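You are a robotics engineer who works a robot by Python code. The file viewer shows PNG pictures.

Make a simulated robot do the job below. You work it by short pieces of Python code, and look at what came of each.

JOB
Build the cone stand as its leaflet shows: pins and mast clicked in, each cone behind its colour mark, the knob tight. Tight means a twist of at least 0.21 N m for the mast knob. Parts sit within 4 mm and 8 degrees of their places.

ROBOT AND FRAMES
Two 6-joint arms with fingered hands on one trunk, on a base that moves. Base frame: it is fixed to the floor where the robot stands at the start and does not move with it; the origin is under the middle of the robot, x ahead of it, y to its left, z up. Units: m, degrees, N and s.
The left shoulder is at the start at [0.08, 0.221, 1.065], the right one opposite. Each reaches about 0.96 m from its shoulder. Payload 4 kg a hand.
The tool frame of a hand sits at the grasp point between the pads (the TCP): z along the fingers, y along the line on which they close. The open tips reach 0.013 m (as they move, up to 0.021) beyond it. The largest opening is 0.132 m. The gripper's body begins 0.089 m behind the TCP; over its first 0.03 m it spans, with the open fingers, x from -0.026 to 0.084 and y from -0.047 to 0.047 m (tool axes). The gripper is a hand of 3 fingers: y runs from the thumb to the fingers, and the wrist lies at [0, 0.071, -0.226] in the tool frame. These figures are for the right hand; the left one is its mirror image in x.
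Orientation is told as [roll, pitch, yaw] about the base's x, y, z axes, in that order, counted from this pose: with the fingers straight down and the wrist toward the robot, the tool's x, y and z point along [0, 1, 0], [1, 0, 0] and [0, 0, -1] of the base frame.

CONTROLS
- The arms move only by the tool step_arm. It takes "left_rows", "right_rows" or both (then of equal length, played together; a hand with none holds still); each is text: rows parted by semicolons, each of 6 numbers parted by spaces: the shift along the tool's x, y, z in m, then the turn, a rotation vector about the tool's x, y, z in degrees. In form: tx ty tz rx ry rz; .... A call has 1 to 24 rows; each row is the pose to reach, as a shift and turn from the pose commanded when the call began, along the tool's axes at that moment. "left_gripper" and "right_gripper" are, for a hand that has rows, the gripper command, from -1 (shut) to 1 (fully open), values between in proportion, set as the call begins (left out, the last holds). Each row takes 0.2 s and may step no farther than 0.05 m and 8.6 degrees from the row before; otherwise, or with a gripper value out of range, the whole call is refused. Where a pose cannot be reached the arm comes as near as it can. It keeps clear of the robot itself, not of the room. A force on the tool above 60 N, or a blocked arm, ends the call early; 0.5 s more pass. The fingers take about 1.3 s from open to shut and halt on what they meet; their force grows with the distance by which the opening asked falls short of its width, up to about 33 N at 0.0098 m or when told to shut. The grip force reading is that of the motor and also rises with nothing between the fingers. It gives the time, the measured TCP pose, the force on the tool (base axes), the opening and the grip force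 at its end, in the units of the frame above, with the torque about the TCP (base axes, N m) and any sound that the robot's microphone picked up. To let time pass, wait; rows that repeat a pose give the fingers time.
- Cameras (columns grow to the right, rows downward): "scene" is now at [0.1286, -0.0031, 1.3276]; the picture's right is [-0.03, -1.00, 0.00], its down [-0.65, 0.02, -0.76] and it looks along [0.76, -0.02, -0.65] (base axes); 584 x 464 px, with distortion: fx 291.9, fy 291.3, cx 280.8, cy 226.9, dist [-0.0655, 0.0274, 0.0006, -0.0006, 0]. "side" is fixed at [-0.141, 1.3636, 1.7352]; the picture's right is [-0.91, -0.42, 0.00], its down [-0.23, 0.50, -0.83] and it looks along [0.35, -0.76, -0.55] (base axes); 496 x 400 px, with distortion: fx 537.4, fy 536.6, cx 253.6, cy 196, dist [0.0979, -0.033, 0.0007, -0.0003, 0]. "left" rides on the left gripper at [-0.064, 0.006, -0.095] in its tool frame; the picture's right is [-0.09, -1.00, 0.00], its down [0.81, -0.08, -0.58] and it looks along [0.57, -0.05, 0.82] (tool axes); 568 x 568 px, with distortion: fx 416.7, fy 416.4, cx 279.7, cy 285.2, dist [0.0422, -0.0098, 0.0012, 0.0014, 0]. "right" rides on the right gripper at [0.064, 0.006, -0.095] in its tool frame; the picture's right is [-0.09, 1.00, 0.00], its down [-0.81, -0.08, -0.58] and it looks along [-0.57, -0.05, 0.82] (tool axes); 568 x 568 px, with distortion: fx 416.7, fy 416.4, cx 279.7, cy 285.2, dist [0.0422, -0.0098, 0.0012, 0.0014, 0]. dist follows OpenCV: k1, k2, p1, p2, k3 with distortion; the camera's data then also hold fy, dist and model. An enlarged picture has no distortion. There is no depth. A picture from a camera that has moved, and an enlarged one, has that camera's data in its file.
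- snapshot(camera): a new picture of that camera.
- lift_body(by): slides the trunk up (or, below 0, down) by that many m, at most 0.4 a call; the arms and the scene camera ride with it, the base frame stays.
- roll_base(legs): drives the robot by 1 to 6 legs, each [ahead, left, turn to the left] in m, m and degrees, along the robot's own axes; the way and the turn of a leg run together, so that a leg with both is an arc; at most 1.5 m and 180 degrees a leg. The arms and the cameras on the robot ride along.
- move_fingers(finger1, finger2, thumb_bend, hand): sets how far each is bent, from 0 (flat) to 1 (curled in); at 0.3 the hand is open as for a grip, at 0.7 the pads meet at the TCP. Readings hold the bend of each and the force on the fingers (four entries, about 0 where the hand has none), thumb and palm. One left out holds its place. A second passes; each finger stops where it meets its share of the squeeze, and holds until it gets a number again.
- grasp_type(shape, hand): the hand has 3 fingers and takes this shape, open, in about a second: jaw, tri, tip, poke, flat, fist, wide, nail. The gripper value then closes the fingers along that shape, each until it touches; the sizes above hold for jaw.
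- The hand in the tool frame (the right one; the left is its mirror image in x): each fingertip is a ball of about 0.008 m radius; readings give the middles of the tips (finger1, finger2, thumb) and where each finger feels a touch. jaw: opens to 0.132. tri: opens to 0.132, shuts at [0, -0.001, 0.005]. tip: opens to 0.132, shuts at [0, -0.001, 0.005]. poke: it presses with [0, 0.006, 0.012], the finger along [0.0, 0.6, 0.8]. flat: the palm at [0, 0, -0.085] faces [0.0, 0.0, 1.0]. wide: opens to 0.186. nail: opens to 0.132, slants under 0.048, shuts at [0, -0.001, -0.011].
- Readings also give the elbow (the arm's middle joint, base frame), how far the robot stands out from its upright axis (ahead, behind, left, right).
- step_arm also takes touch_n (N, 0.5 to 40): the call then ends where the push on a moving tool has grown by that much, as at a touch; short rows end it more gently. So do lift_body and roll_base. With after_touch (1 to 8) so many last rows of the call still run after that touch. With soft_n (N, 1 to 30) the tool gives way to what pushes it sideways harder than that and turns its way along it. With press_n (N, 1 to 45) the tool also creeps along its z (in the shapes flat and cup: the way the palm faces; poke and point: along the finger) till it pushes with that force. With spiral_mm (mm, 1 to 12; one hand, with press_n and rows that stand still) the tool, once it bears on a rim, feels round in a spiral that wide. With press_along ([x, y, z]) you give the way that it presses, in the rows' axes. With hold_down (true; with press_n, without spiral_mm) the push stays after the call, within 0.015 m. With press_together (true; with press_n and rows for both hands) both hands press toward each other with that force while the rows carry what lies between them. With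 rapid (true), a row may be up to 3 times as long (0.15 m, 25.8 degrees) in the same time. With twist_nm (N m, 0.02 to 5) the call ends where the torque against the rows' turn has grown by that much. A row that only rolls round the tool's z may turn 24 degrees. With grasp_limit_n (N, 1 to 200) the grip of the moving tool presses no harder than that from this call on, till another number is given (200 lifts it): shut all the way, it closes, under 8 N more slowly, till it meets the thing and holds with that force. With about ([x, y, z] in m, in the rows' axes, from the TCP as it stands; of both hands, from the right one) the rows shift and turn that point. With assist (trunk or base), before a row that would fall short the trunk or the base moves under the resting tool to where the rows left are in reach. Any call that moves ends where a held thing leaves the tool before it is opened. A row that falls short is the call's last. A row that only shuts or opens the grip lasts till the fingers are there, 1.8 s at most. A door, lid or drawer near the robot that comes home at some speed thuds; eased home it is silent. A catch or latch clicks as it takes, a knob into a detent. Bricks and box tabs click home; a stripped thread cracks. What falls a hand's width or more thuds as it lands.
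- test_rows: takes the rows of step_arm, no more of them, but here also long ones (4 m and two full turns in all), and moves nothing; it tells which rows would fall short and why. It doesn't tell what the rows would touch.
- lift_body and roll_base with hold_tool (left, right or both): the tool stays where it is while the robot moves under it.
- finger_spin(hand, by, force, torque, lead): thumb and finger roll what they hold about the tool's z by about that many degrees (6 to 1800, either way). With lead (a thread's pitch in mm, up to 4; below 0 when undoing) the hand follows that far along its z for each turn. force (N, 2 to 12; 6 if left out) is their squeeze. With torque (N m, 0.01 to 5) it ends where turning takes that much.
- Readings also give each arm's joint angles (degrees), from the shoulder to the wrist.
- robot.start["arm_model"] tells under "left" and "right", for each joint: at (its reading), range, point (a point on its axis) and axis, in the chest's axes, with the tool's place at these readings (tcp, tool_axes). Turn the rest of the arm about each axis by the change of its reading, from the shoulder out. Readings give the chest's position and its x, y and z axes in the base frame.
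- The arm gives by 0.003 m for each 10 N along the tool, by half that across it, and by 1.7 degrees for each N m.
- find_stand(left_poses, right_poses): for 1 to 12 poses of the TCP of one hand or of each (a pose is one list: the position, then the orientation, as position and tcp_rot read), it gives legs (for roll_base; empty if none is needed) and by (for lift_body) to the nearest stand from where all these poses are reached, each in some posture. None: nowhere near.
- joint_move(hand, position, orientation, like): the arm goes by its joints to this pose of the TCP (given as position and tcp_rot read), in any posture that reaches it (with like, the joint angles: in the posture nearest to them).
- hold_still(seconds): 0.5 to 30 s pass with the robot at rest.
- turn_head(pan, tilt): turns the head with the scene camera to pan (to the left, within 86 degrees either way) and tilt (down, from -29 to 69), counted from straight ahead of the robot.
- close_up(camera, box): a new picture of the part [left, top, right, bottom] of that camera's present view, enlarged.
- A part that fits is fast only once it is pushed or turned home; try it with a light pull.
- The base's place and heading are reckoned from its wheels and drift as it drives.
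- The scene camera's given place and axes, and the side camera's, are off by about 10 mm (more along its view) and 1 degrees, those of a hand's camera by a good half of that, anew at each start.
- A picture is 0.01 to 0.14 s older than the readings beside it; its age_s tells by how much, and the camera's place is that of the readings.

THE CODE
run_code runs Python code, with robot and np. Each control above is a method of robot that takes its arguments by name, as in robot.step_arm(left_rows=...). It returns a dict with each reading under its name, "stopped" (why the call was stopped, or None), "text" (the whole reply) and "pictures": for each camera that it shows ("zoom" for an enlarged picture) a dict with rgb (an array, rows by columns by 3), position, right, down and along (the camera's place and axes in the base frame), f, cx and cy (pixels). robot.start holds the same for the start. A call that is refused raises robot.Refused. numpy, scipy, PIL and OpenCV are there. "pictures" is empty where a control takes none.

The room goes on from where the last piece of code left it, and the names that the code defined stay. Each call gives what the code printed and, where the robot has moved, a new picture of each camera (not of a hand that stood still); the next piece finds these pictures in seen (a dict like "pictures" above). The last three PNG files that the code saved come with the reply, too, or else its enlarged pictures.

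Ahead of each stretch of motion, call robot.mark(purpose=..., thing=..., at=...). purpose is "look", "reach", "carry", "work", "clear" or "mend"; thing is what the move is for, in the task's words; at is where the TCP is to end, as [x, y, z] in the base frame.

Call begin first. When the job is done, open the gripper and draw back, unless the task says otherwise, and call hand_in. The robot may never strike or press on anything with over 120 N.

Request:
begin()

```text
The code runs in /workdir/runs/start0.
clock: 0.0
left_position: [0.2805, 0.4277, 0.5208]
left_tcp_rot: [21.4, -19.4, -3.7]
left_force: [-0.5, 0.1, -0.5]
left_wrist_torque: [0.0, -0.03, -0.03]
left_opening: 0.1319
left_grasp_force: 0.0
left_shape: jaw
left_bend: [0.3, 0.3, 0.3]
left_finger forces: [0.1, 0.0, 0.0, 0.0, 0.0, 0.1]
left_fingertips: [[-0.0122, 0.0738, 0.0054], [0.0126, 0.0733, 0.0052], [-0.0002, -0.0754, 0.0042]]
left_joint angles: [33.2, -23.2, 0.0, 125.7, -27.9, -108.4, -33.6]
left_elbow: [-0.0157, 0.1622, 0.7052]
right_position: [0.2448, -0.2351, 1.1191]
right_tcp_rot: [0.0, 0.1, -0.1]
right_force: [0.2, -0.2, 0.2]
right_wrist_torque: [-0.02, -0.01, 0.01]
right_opening: 0.1316
right_grasp_force: 0.1
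right_shape: jaw
right_bend: [0.3, 0.3, 0.3]
right_finger forces: [0.0, 0.0, 0.0, 0.1, 0.0, 0.0]
right_fingertips: [[0.0124, 0.0746, 0.0046], [-0.012, 0.074, 0.0049], [0.0001, -0.0757, 0.0039]]
right_joint angles: [3.7, 79.2, 0.0, 131.4, 2.5, 109.5, -2.0]
right_elbow: [0.4551, -0.2457, 1.0323]
trunk travel left (down, up): [-0.317, 0.523]
robot x, y, heading: [-0.0002, 0.0008, 0.1]
stands out: [0.529, 0.29, 0.447, 0.297]
chest position: [0.0021, -0.0001, 1.0645]
chest axes: [[1.0, 0.0, -0.0018], [0.0, 1.0, 0.0], [0.0018, 0.0, 1.0]]
head pan, tilt: [-1.8, 40.3]
at 0 s; pictures: scene, right, left, side
```

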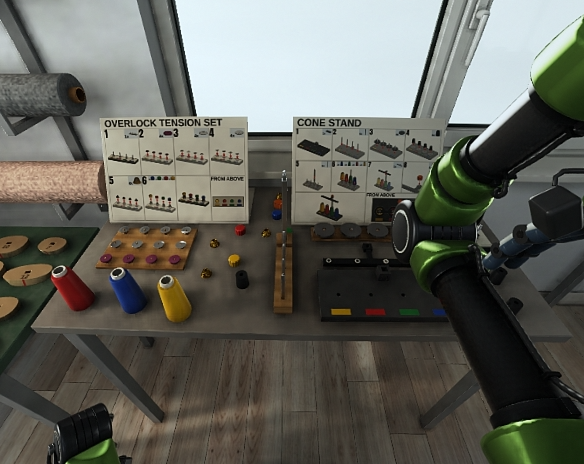

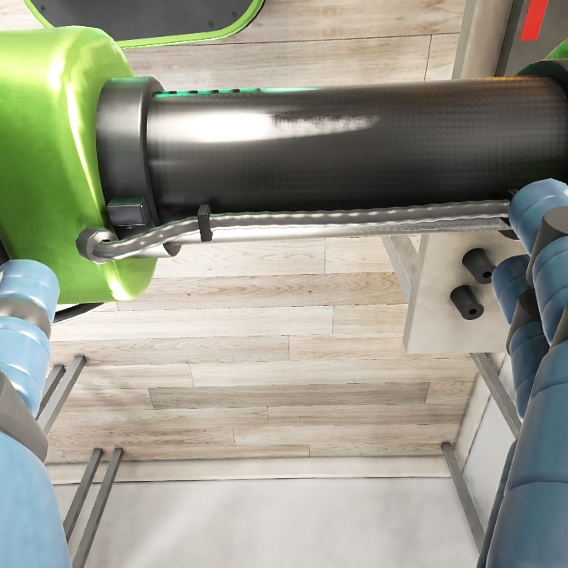

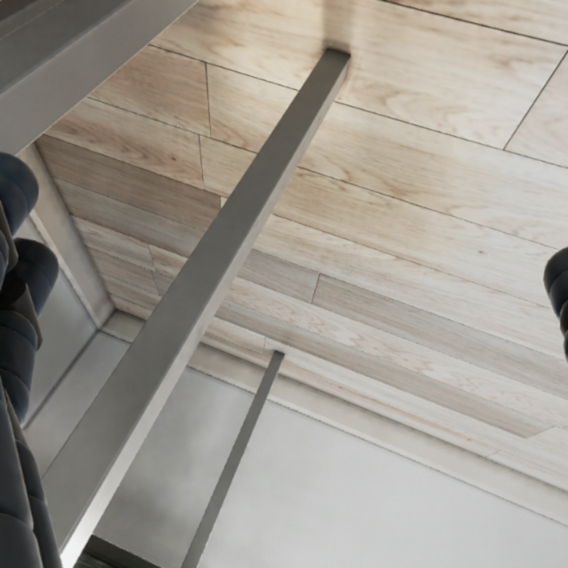

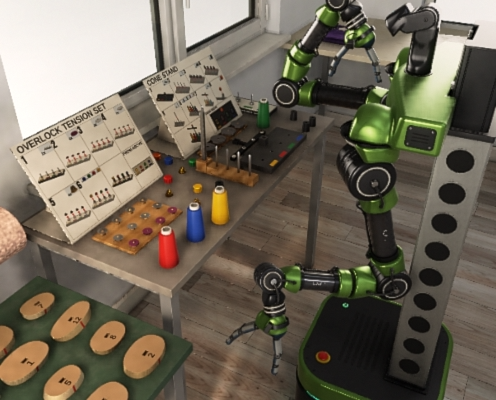

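```python
from PIL import Image
import cv2, json
def save(p,name):
    Image.fromarray(p['rgb']).save(name)
r=robot.close_up(camera='scene',box=[288,110,452,230]); save(r['pictures']['zoom'],'a.png')
print(r['text'])
print({k:v for k,v in r['pictures']['zoom'].items() if k!='rgb'}, r['pictures']['zoom']['rgb'].shape)
r=robot.close_up(camera='scene',box=[260,160,460,340]); save(r['pictures']['zoom'],'b.png')
r=robot.close_up(camera='side',box=[130,40,330,200]); save(r['pictures']['zoom'],'c.png')
print(robot.start['arm_model'])
print(robot.start.keys())
```

```text
3.45 times; it has an f, cx and cy of its own
{'position': array([ 0.1286, -0.0031,  1.3276]), 'right': array([-0.0319, -0.9995,  0.    ]), 'down': array([-0.6472,  0.0206, -0.7621]), 'along': array([ 0.7617, -0.0243, -0.6475]), 'f': 1007.7, 'cx': -25.0, 'cy': 433.9, 'age_s': 0.04} (462, 584, 3)
{'left': {'at': [33.15, -23.2, 0.0, 125.75, -27.89, -108.4, -33.57], 'range': [[-107.0, 107.0], [-66.0, 124.0], [0.0, 0.0], [2.0, 147.0], [-164.0, 164.0], [-115.0, 115.0], [-172.0, 172.0]], 'point': [[0.0779, 0.2208, 0.1039], [0.0781, 0.2208, 0.0003], [0.0412, 0.1966, -0.1032], [-0.0157, 0.1591, -0.3595], [0.0807, 0.2221, -0.3726], [0.2706, 0.3462, -0.3217], [0.2464, 0.3674, -0.3839]], 'axis': [[-0.0018, 0.0, 1.0], [0.5469, -0.8372, 0.001], [0.0, 0.0, 0.0], [0.5469, -0.8372, 0.001], [-0.8168, -0.5338, -0.2188], [0.5693, -0.6844, -0.4555], [0.3464, -0.3028, 0.8879]], 'slides': [False, False, False, False, False, False, False], 'tcp': [0.2801, 0.4281, -0.5433], 'tool_axes': [[-0.0621, 0.937, 0.3438], [0.9397, -0.0612, 0.3364], [0.3363, 0.3439, -0.8767]]}, 'right': {'at': [3.71, 79.21, 0.0, 131.37, 2.53, 109.49, -2.0], 'range': [[-107.0, 107.0], [-66.0, 124.0], [0.0, 0.0], [2.0, 147.0], [-164.0, 164.0], [-115.0, 115.0], [-172.0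, 172.0]], 'point': [[0.0779, -0.2208, 0.1039], [0.0781, -0.2208, 0.0003], [0.1884, -0.228, -0.0206], [0.4529, -0.2451, -0.032], [0.4297, -0.2436, 0.0815], [0.3112, -0.236, 0.2815], [0.2664, -0.236, 0.2278]], 'axis': [[0.0018, 0.0, -1.0], [-0.0647, -0.9979, -0.0001], [0.0, 0.0, 0.0], [-0.0647, -0.9979, -0.0001], [-0.5093, 0.0329, 0.86], [-0.0268, -0.9994, 0.0224], [-0.6409, 0.0, -0.7676]], 'slides': [False, False, False, False, False, False, False], 'tcp': [0.2411, -0.236, 0.0557], 'tool_axes': [[0.0, 1.0, 0.0], [1.0, 0.0, 0.0024], [0.0024, 0.0, -1.0]]}}
dict_keys(['stopped', 'text', 'clock', 'left_position', 'left_tcp_rot', 'left_force', 'left_wrist_torque', 'left_opening', 'left_grasp_force', 'left_shape', 'left_bend', 'left_finger forces', 'left_fingertips', 'left_joint angles', 'left_elbow', 'right_position', 'right_tcp_rot', 'right_force', 'right_wrist_torque', 'right_opening', 'right_grasp_force', 'right_shape', 'right_bend', 'right_finger forces', 'right_fingertips', 'right_joint angles', 'right_elbow', 'trunk travel left (down, up)', 'robot x, y, heading', 'stands out', 'chest position', 'chest axes', 'head pan, tilt', 'pictures', 'arm_model'])
at 0 s; pictures: a.png, b.png, c.png
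```

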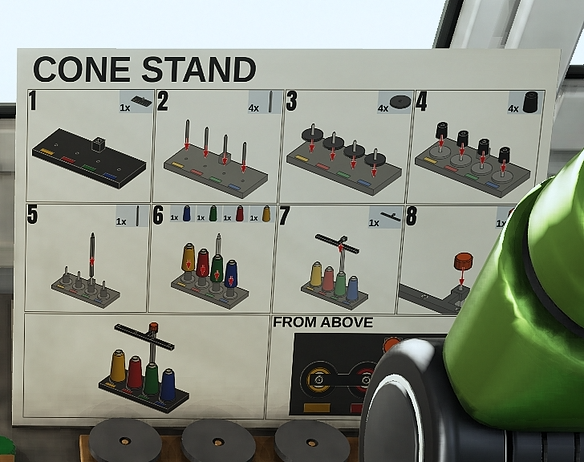

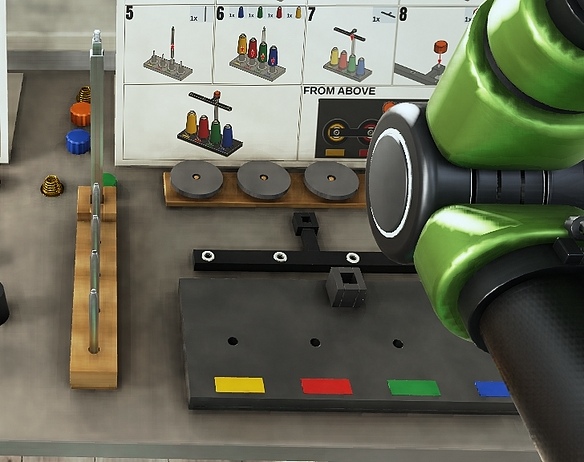

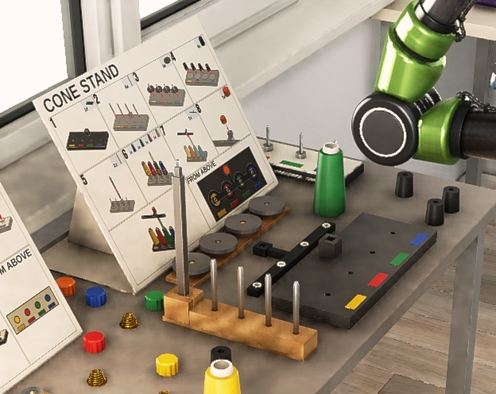

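```python
def cu(cam,box,name,scale=2):
    r=robot.close_up(camera=cam,box=box); p=r['pictures']['zoom']
    im=Image.fromarray(p['rgb'])
    if scale!=1: im=im.resize((int(im.width*scale),int(im.height*scale)),Image.BICUBIC)
    im.save(name); return p
cu('scene',[292,125,372,192],'a.png',1.7)
cu('scene',[366,125,446,192],'b.png',1.7)
cu('scene',[310,165,410,230],'c.png',1.7)
```

```text
at 0 s; pictures: a.png, b.png, c.png
```

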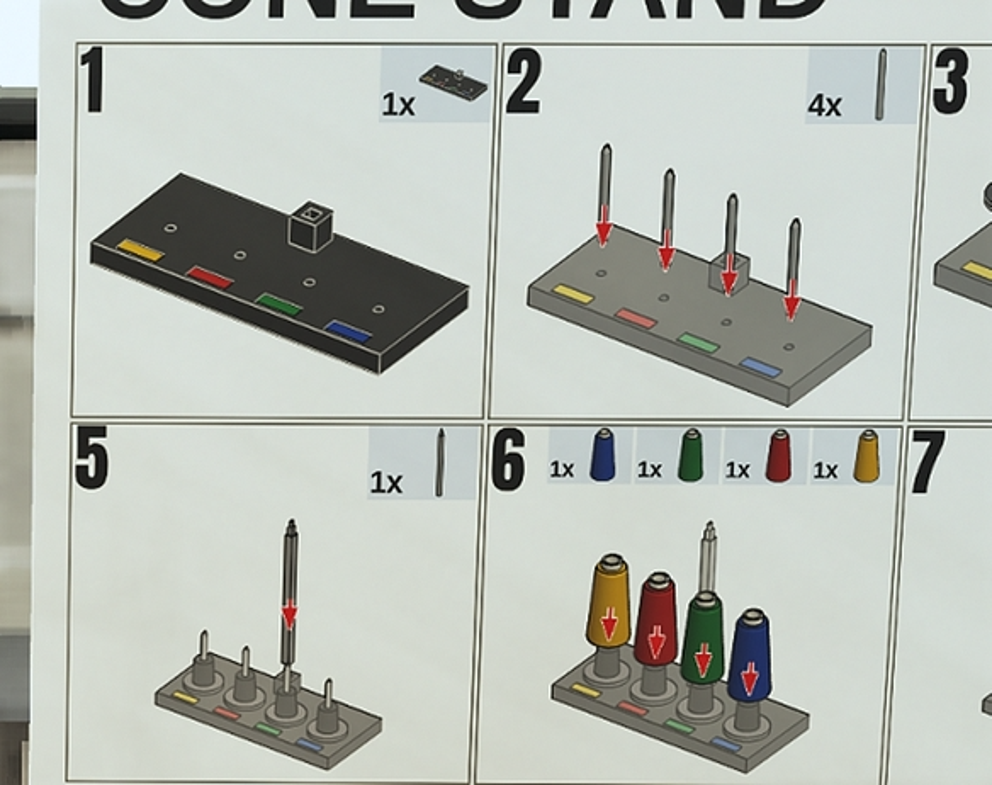

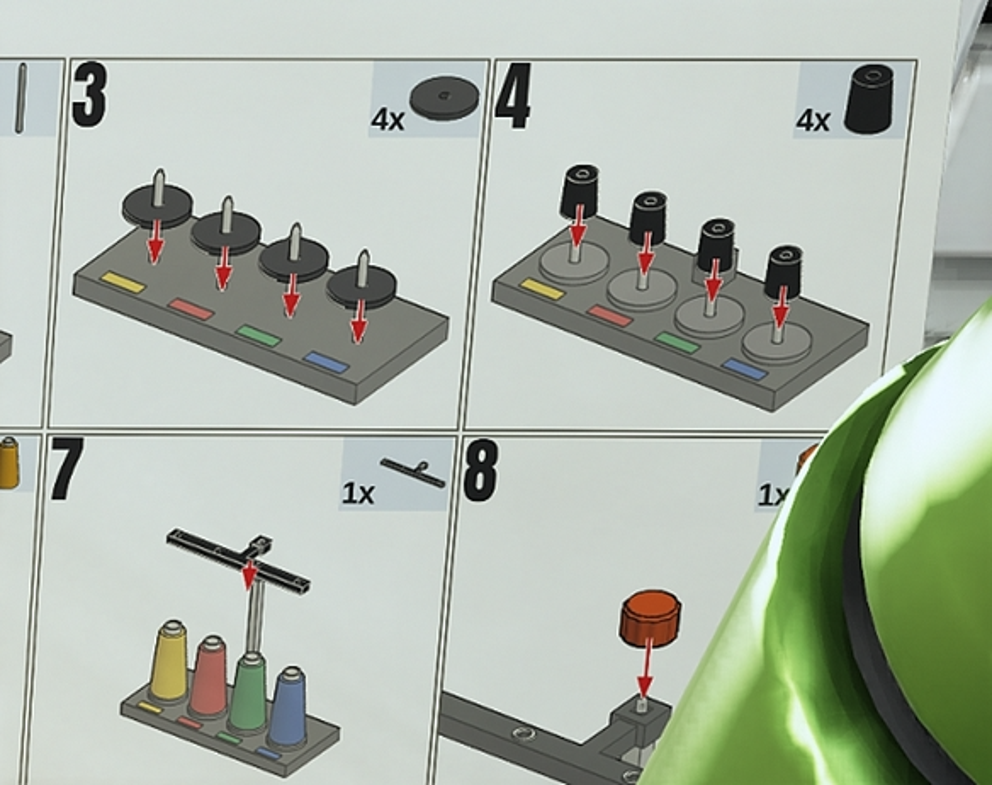

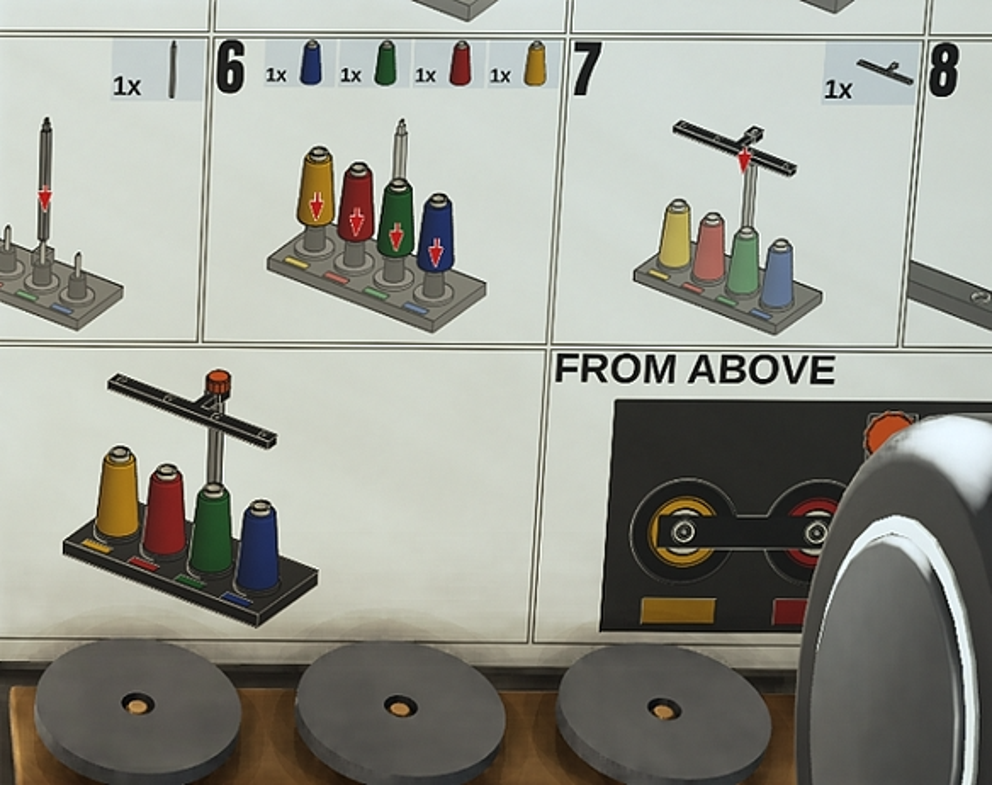

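```python
cu('side',[160,45,250,135],'a.png',2)
cu('side',[190,90,320,190],'b.png',2)
cu('side',[130,130,250,230],'c.png',2)
```

```text
at 0 s; pictures: a.png, b.png, c.png
```

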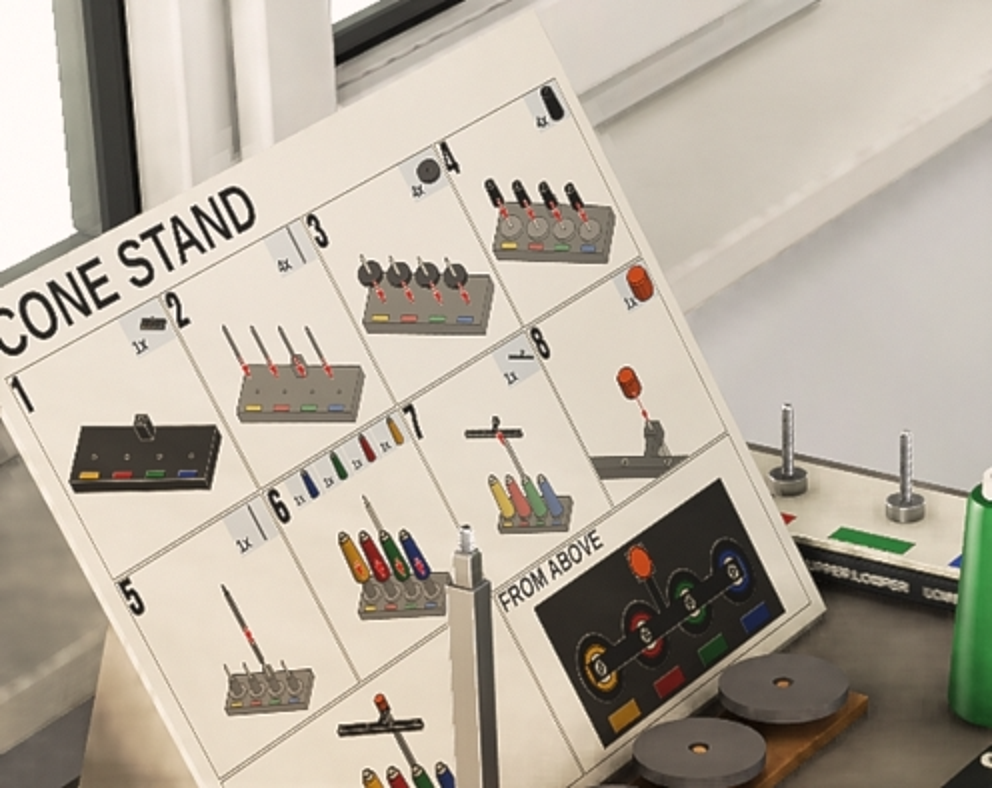

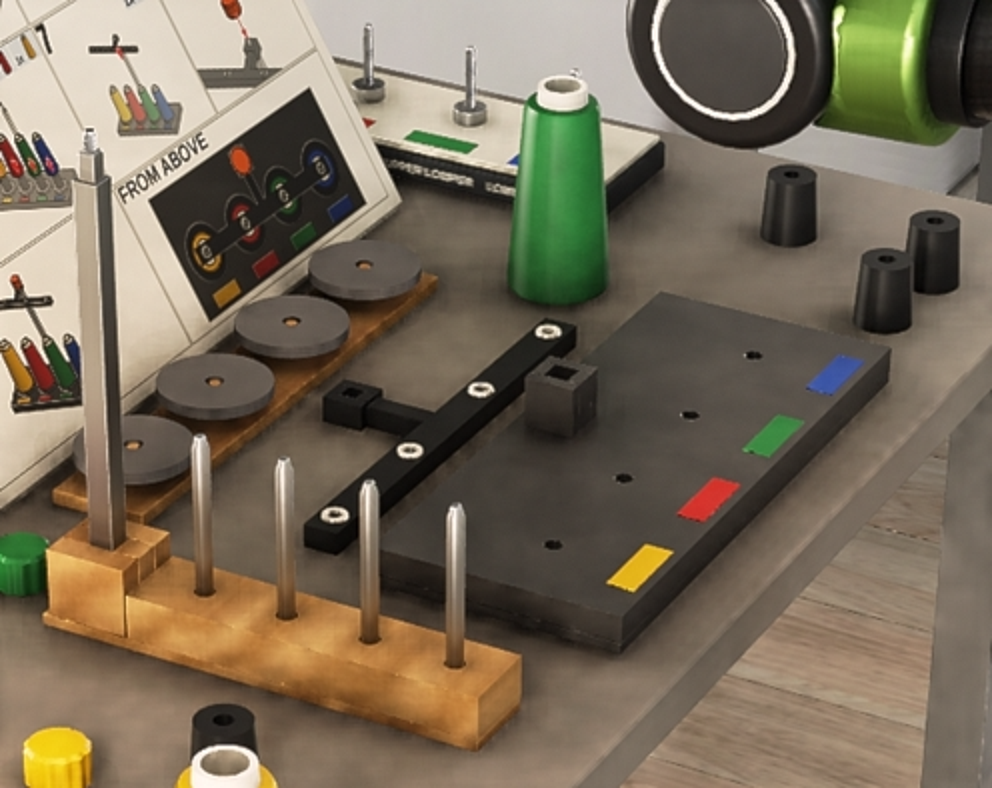

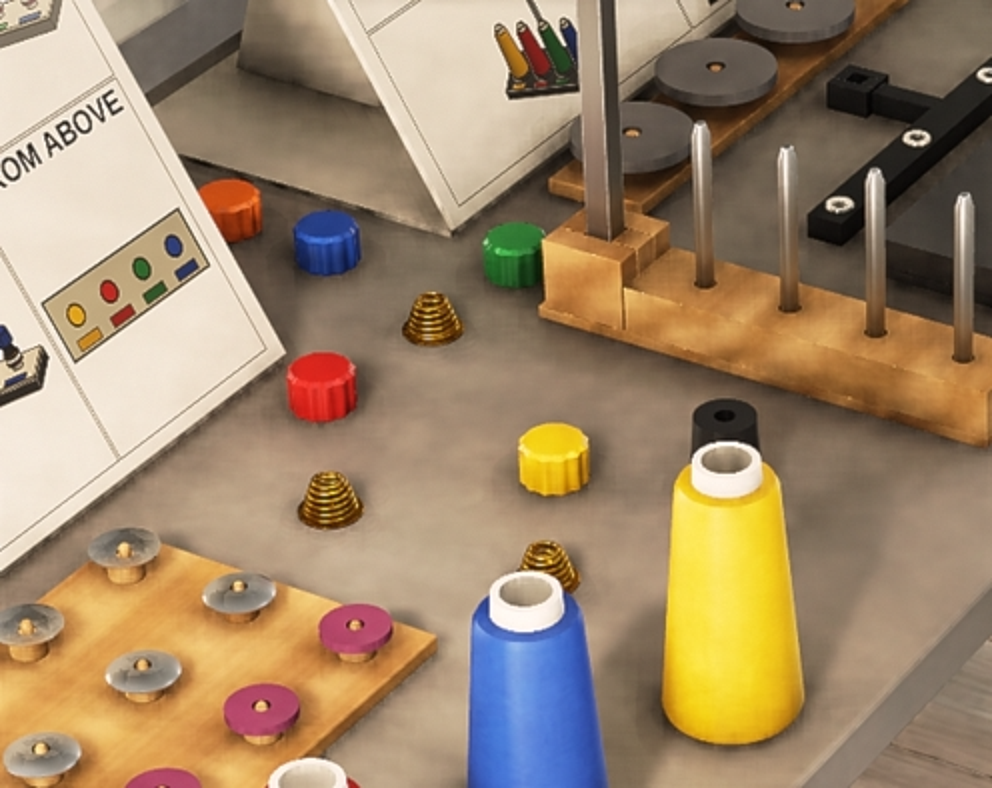

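```python
from scipy.spatial.transform import Rotation as Rot
from PIL import ImageDraw
np.set_printoptions(precision=4,suppress=True,linewidth=160)
for k,p in robot.start['pictures'].items():
    print(k,{a:b for a,b in p.items() if a!='rgb'})
def ray(p,u,v):
    fy=p.get('fy',p['f'])
    if p.get('dist') is not None and np.any(p.get('dist')):
        K=np.array([[p['f'],0,p['cx']],[0,fy,p['cy']],[0,0,1.]])
        x,y=cv2.undistortPointsIter(np.array([[[u,v]]],float),K,np.array(p['dist'],float),None,None,(3,50,1e-9))[0,0]
    else:
        x,y=(u-p['cx'])/p['f'],(v-p['cy'])/fy
    d=x*np.array(p['right'])+y*np.array(p['down'])+np.array(p['along'])
    return np.array(p['position'],float),d/np.linalg.norm(d)
def proj(p,X):
    X=np.atleast_2d(X)-np.array(p['position'])
    c=np.c_[X@p['right'],X@p['down'],X@p['along']]
    K=np.array([[p['f'],0,p['cx']],[0,p.get('fy',p['f']),p['cy']],[0,0,1.]])
    d=np.array(p['dist'],float) if p.get('dist') is not None else np.zeros(5)
    return cv2.projectPoints(c,np.zeros(3),np.zeros(3),K,d)[0][:,0]
def onz(p,u,v,z):
    o,d=ray(p,u,v); return o+d*(z-o[2])/d[2]
def tri(*rs):
    A=np.zeros((3,3));b=np.zeros(3)
    for o,d in rs:
        M=np.eye(3)-np.outer(d,d);A+=M;b+=M@o
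    X=np.linalg.solve(A,b)
    return X,[float(np.round(np.linalg.norm(np.cross(X-o,d))*1000,1)) for o,d in rs]
def scaled(p,s):
    q=dict(p); im=Image.fromarray(p['rgb']); W,H=im.size
    q['rgb']=np.array(im.resize((int(round(W*s)),int(round(H*s))),Image.BICUBIC))
    q['f']=p['f']*s; q['cx']=(p['cx']+.5)*s-.5; q['cy']=(p['cy']+.5)*s-.5
    if 'fy' in p: q['fy']=p['fy']*s
    return q
def cu(cam,box,name,scale=2):
    r=robot.close_up(camera=cam,box=box); q=scaled(r['pictures']['zoom'],scale); save(q,name); return q
S1=cu('scene',[262,160,442,330],'a.png',2)
D1=cu('side',[190,90,320,190],'b.png',2)
S2=cu('scene',[40,160,300,340],'c.png',2)
```

```text
scene {'position': array([ 0.1286, -0.0031,  1.3276]), 'right': array([-0.0319, -0.9995,  0.    ]), 'down': array([-0.6472,  0.0206, -0.7621]), 'along': array([ 0.7617, -0.0243, -0.6475]), 'f': 291.9, 'cx': 280.8, 'cy': 226.9, 'fy': 291.3, 'dist': array([-0.0655,  0.0274,  0.0006, -0.0006,  0.    ]), 'model': 'radial', 'age_s': 0.04}
right {'position': array([ 0.2514, -0.1716,  1.2148]), 'right': array([ 0.9958, -0.0914, -0.0001]), 'down': array([-0.0747, -0.8146,  0.5752]), 'along': array([-0.0526, -0.5728, -0.818 ]), 'f': 416.7, 'cx': 279.7, 'cy': 285.2, 'fy': 416.4, 'dist': array([ 0.0422, -0.0098,  0.0012,  0.0014,  0.    ]), 'model': 'radial', 'age_s': 0.032}
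left {'position': array([0.2606, 0.336 , 0.5842]), 'right': array([-0.9311, -0.0259, -0.364 ]), 'down': array([-0.3129,  0.57  ,  0.7597]), 'along': array([ 0.1878,  0.8212, -0.5388]), 'f': 416.7, 'cx': 279.7, 'cy': 285.2, 'fy': 416.4, 'dist': array([ 0.0422, -0.0098,  0.0012,  0.0014,  0.    ]), 'model': 'radial', 'age_s': 0.038}
side {'position': array([-0.141 ,  1.3636,  1.7352]), 'right': array([-0.9072, -0.4208,  0.    ]), 'down': array([-0.2333,  0.503 , -0.8322]), 'along': array([ 0.3502, -0.755 , -0.5545]), 'f': 537.4, 'cx': 253.6, 'cy': 196.0, 'fy': 536.6, 'dist': array([ 0.0979, -0.033 ,  0.0007, -0.0003,  0.    ]), 'model': 'radial', 'age_s': 0.102}
at 0 s; pictures: a.png, b.png, c.png
```

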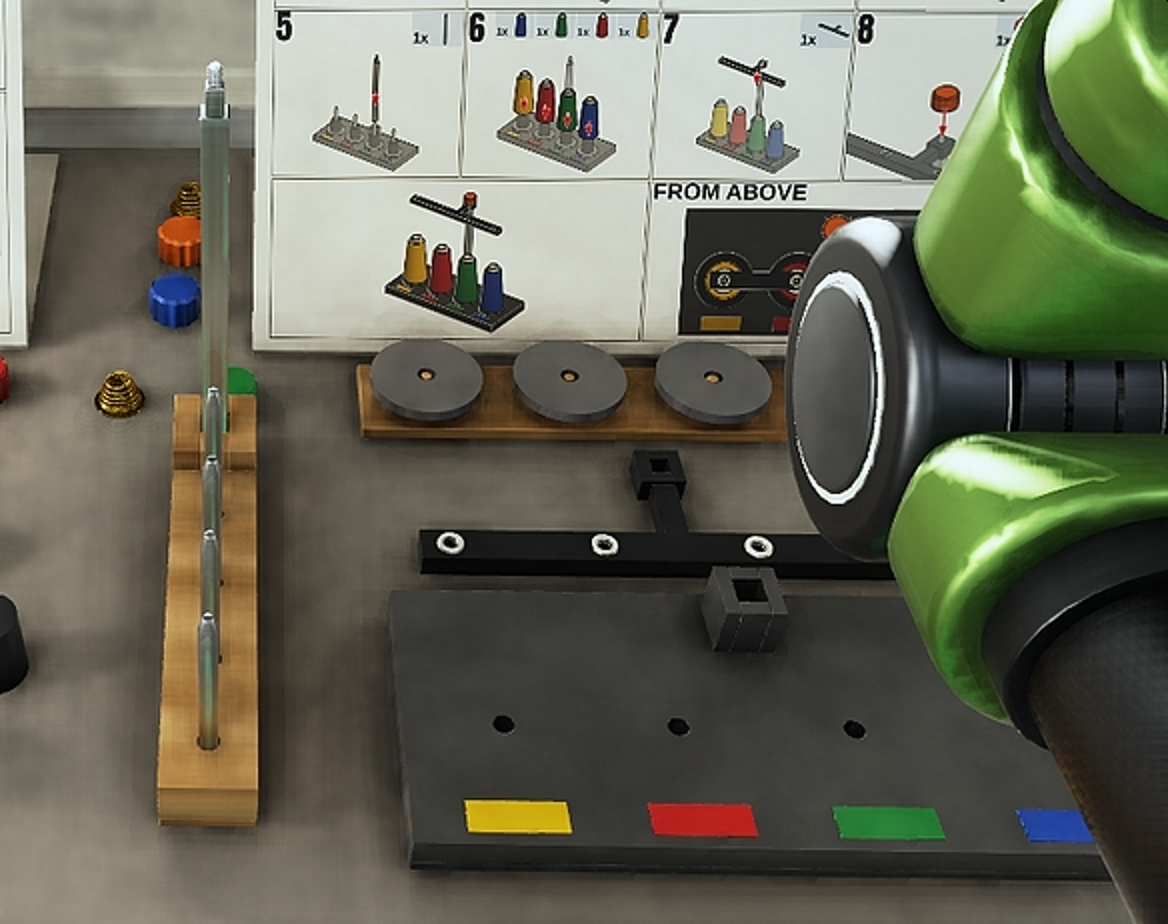

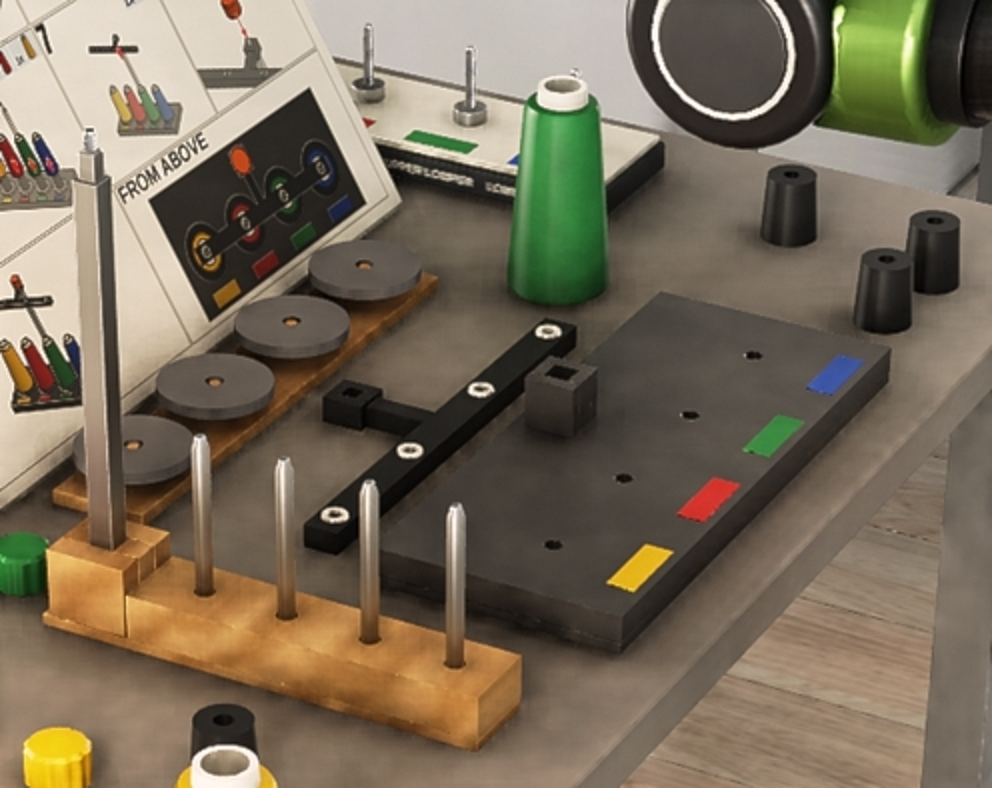

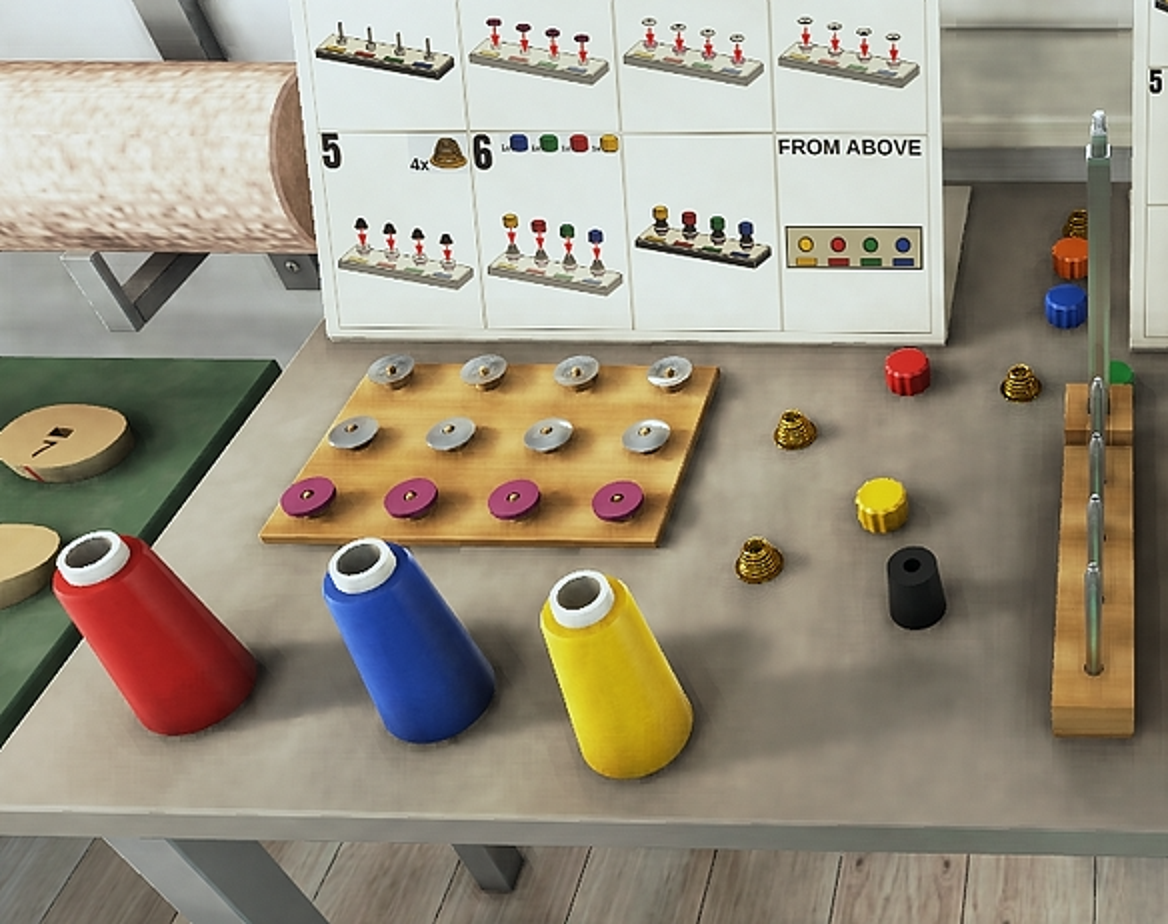

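```python
D2=cu('side',[130,130,250,230],'d.png',2)
pairs={'h1':((503,724),(553,545)),'h2':((678,727),(623,478)),'h3':((854,729),(690,415)),
'pin1top':((207,617),(456,505)),'pin2top':((209,533),(369,482)),'pin3top':((211,458),(283,459)),'pin4top':((213,390),(200,436)),
'pin1bot':((208,743),(455,663)),
'masttop':((214,64),(89,130)),'sock':((747,590),(562,373)),
'd1':((426,375),(134,445)),'d2':((569,376),(214,381)),'d3':((713,377),(291,321)),
'e1':((450,542),(335,515)),'e2':((604,544),(410,450)),'e3':((759,546),(481,389)),'barhole':((657,465),(352,392)),
'baseFLtop':((411,843),(625,617)),'baseFLbot':((412,868),(621,650)),'rackFLbot':((158,825),(478,750)),'rackFLtop':((158,789),(478,700)),'rackFRtop':((258,789),(522,655))}
P0={}
for k,(a,b) in pairs.items():
    X,e=tri(ray(S1,*a),ray(D1,*b)); P0[k]=X; print(k,X,e)
for k,(a,b) in {'ad_l':((912,565),(724,415)),'ycone':((581,592),(726,459)),'bcone':((361,560),(526,591)),'orange':((1072,250),(229,194)),'blue':((1066,297),(327,226)),'yel':((881,493),(553,441))}.items():
    X,e=tri(ray(S2,*a),ray(D2,*b)); P0[k]=X; print(k,X,e)
```

```text
h1 [ 0.5239 -0.1451  0.7898] [0.9, 0.9]
h2 [ 0.5205 -0.2188  0.7889] [0.8, 0.8]
h3 [ 0.5172 -0.293   0.788 ] [0.3, 0.3]
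pin1top [ 0.5133 -0.0194  0.8767] [1.5, 1.5]
pin2top [ 0.5561 -0.0218  0.8769] [1.1, 1.1]
pin3top [ 0.599  -0.0243  0.8771] [1.1, 1.1]
pin4top [ 0.6413 -0.0268  0.8777] [0.9, 0.9]
pin1bot [ 0.5141 -0.0201  0.7971] [1.8, 1.8]
masttop [ 0.6897 -0.0283  1.0126] [1.0, 1.0]
sock [ 0.5701 -0.257   0.8165] [0.0, 0.0]
d1 [ 0.7445 -0.1443  0.7929] [0.1, 0.1]
d2 [ 0.7415 -0.2199  0.7925] [0.3, 0.3]
d3 [ 0.7381 -0.2959  0.7919] [0.8, 0.8]
e1 [ 0.6351 -0.141   0.7818] [0.2, 0.2]
e2 [ 0.6316 -0.2148  0.7812] [0.1, 0.1]
e3 [ 0.6285 -0.2892  0.7801] [0.4, 0.4]
barhole [ 0.6821 -0.2531  0.7836] [0.2, 0.2]
baseFLtop [ 0.4677 -0.0983  0.7908] [0.7, 0.7]
baseFLbot [ 0.4696 -0.1006  0.7711] [1.5, 1.5]
rackFLbot [0.4933 0.0012 0.7703] [1.6, 1.6]
rackFLtop [0.4935 0.0008 0.7955] [1.6, 1.6]
rackFRtop [ 0.491  -0.0393  0.7969] [1.4, 1.4]
ad_l [0.5783 0.0746 0.8051] [1.8, 1.8]
ycone [0.502  0.2098 0.8828] [2.6, 2.6]
bcone [0.5251 0.3161 0.8825] [3.3, 3.3]
orange [ 0.8838 -0.0186  0.7904] [0.7, 0.7]
blue [ 0.8281 -0.013   0.7901] [0.5, 0.5]
yel [0.6468 0.0989 0.7887] [1.1, 1.1]
at 0 s; pictures: d.png
```

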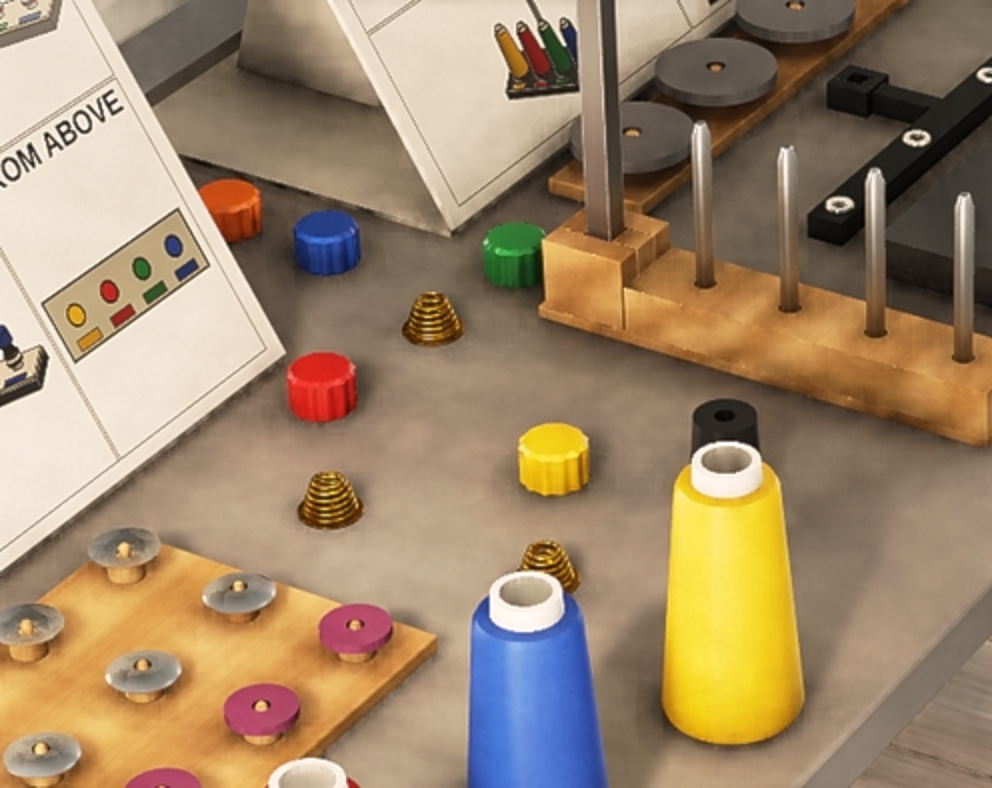

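```python
cu('side',[320,0,410,90],'a.png',2)
cu('side',[215,285,310,385],'b.png',2)
cu('scene',[440,160,584,340],'c.png',2)
```

```text
at 0 s; pictures: a.png, b.png, c.png
```

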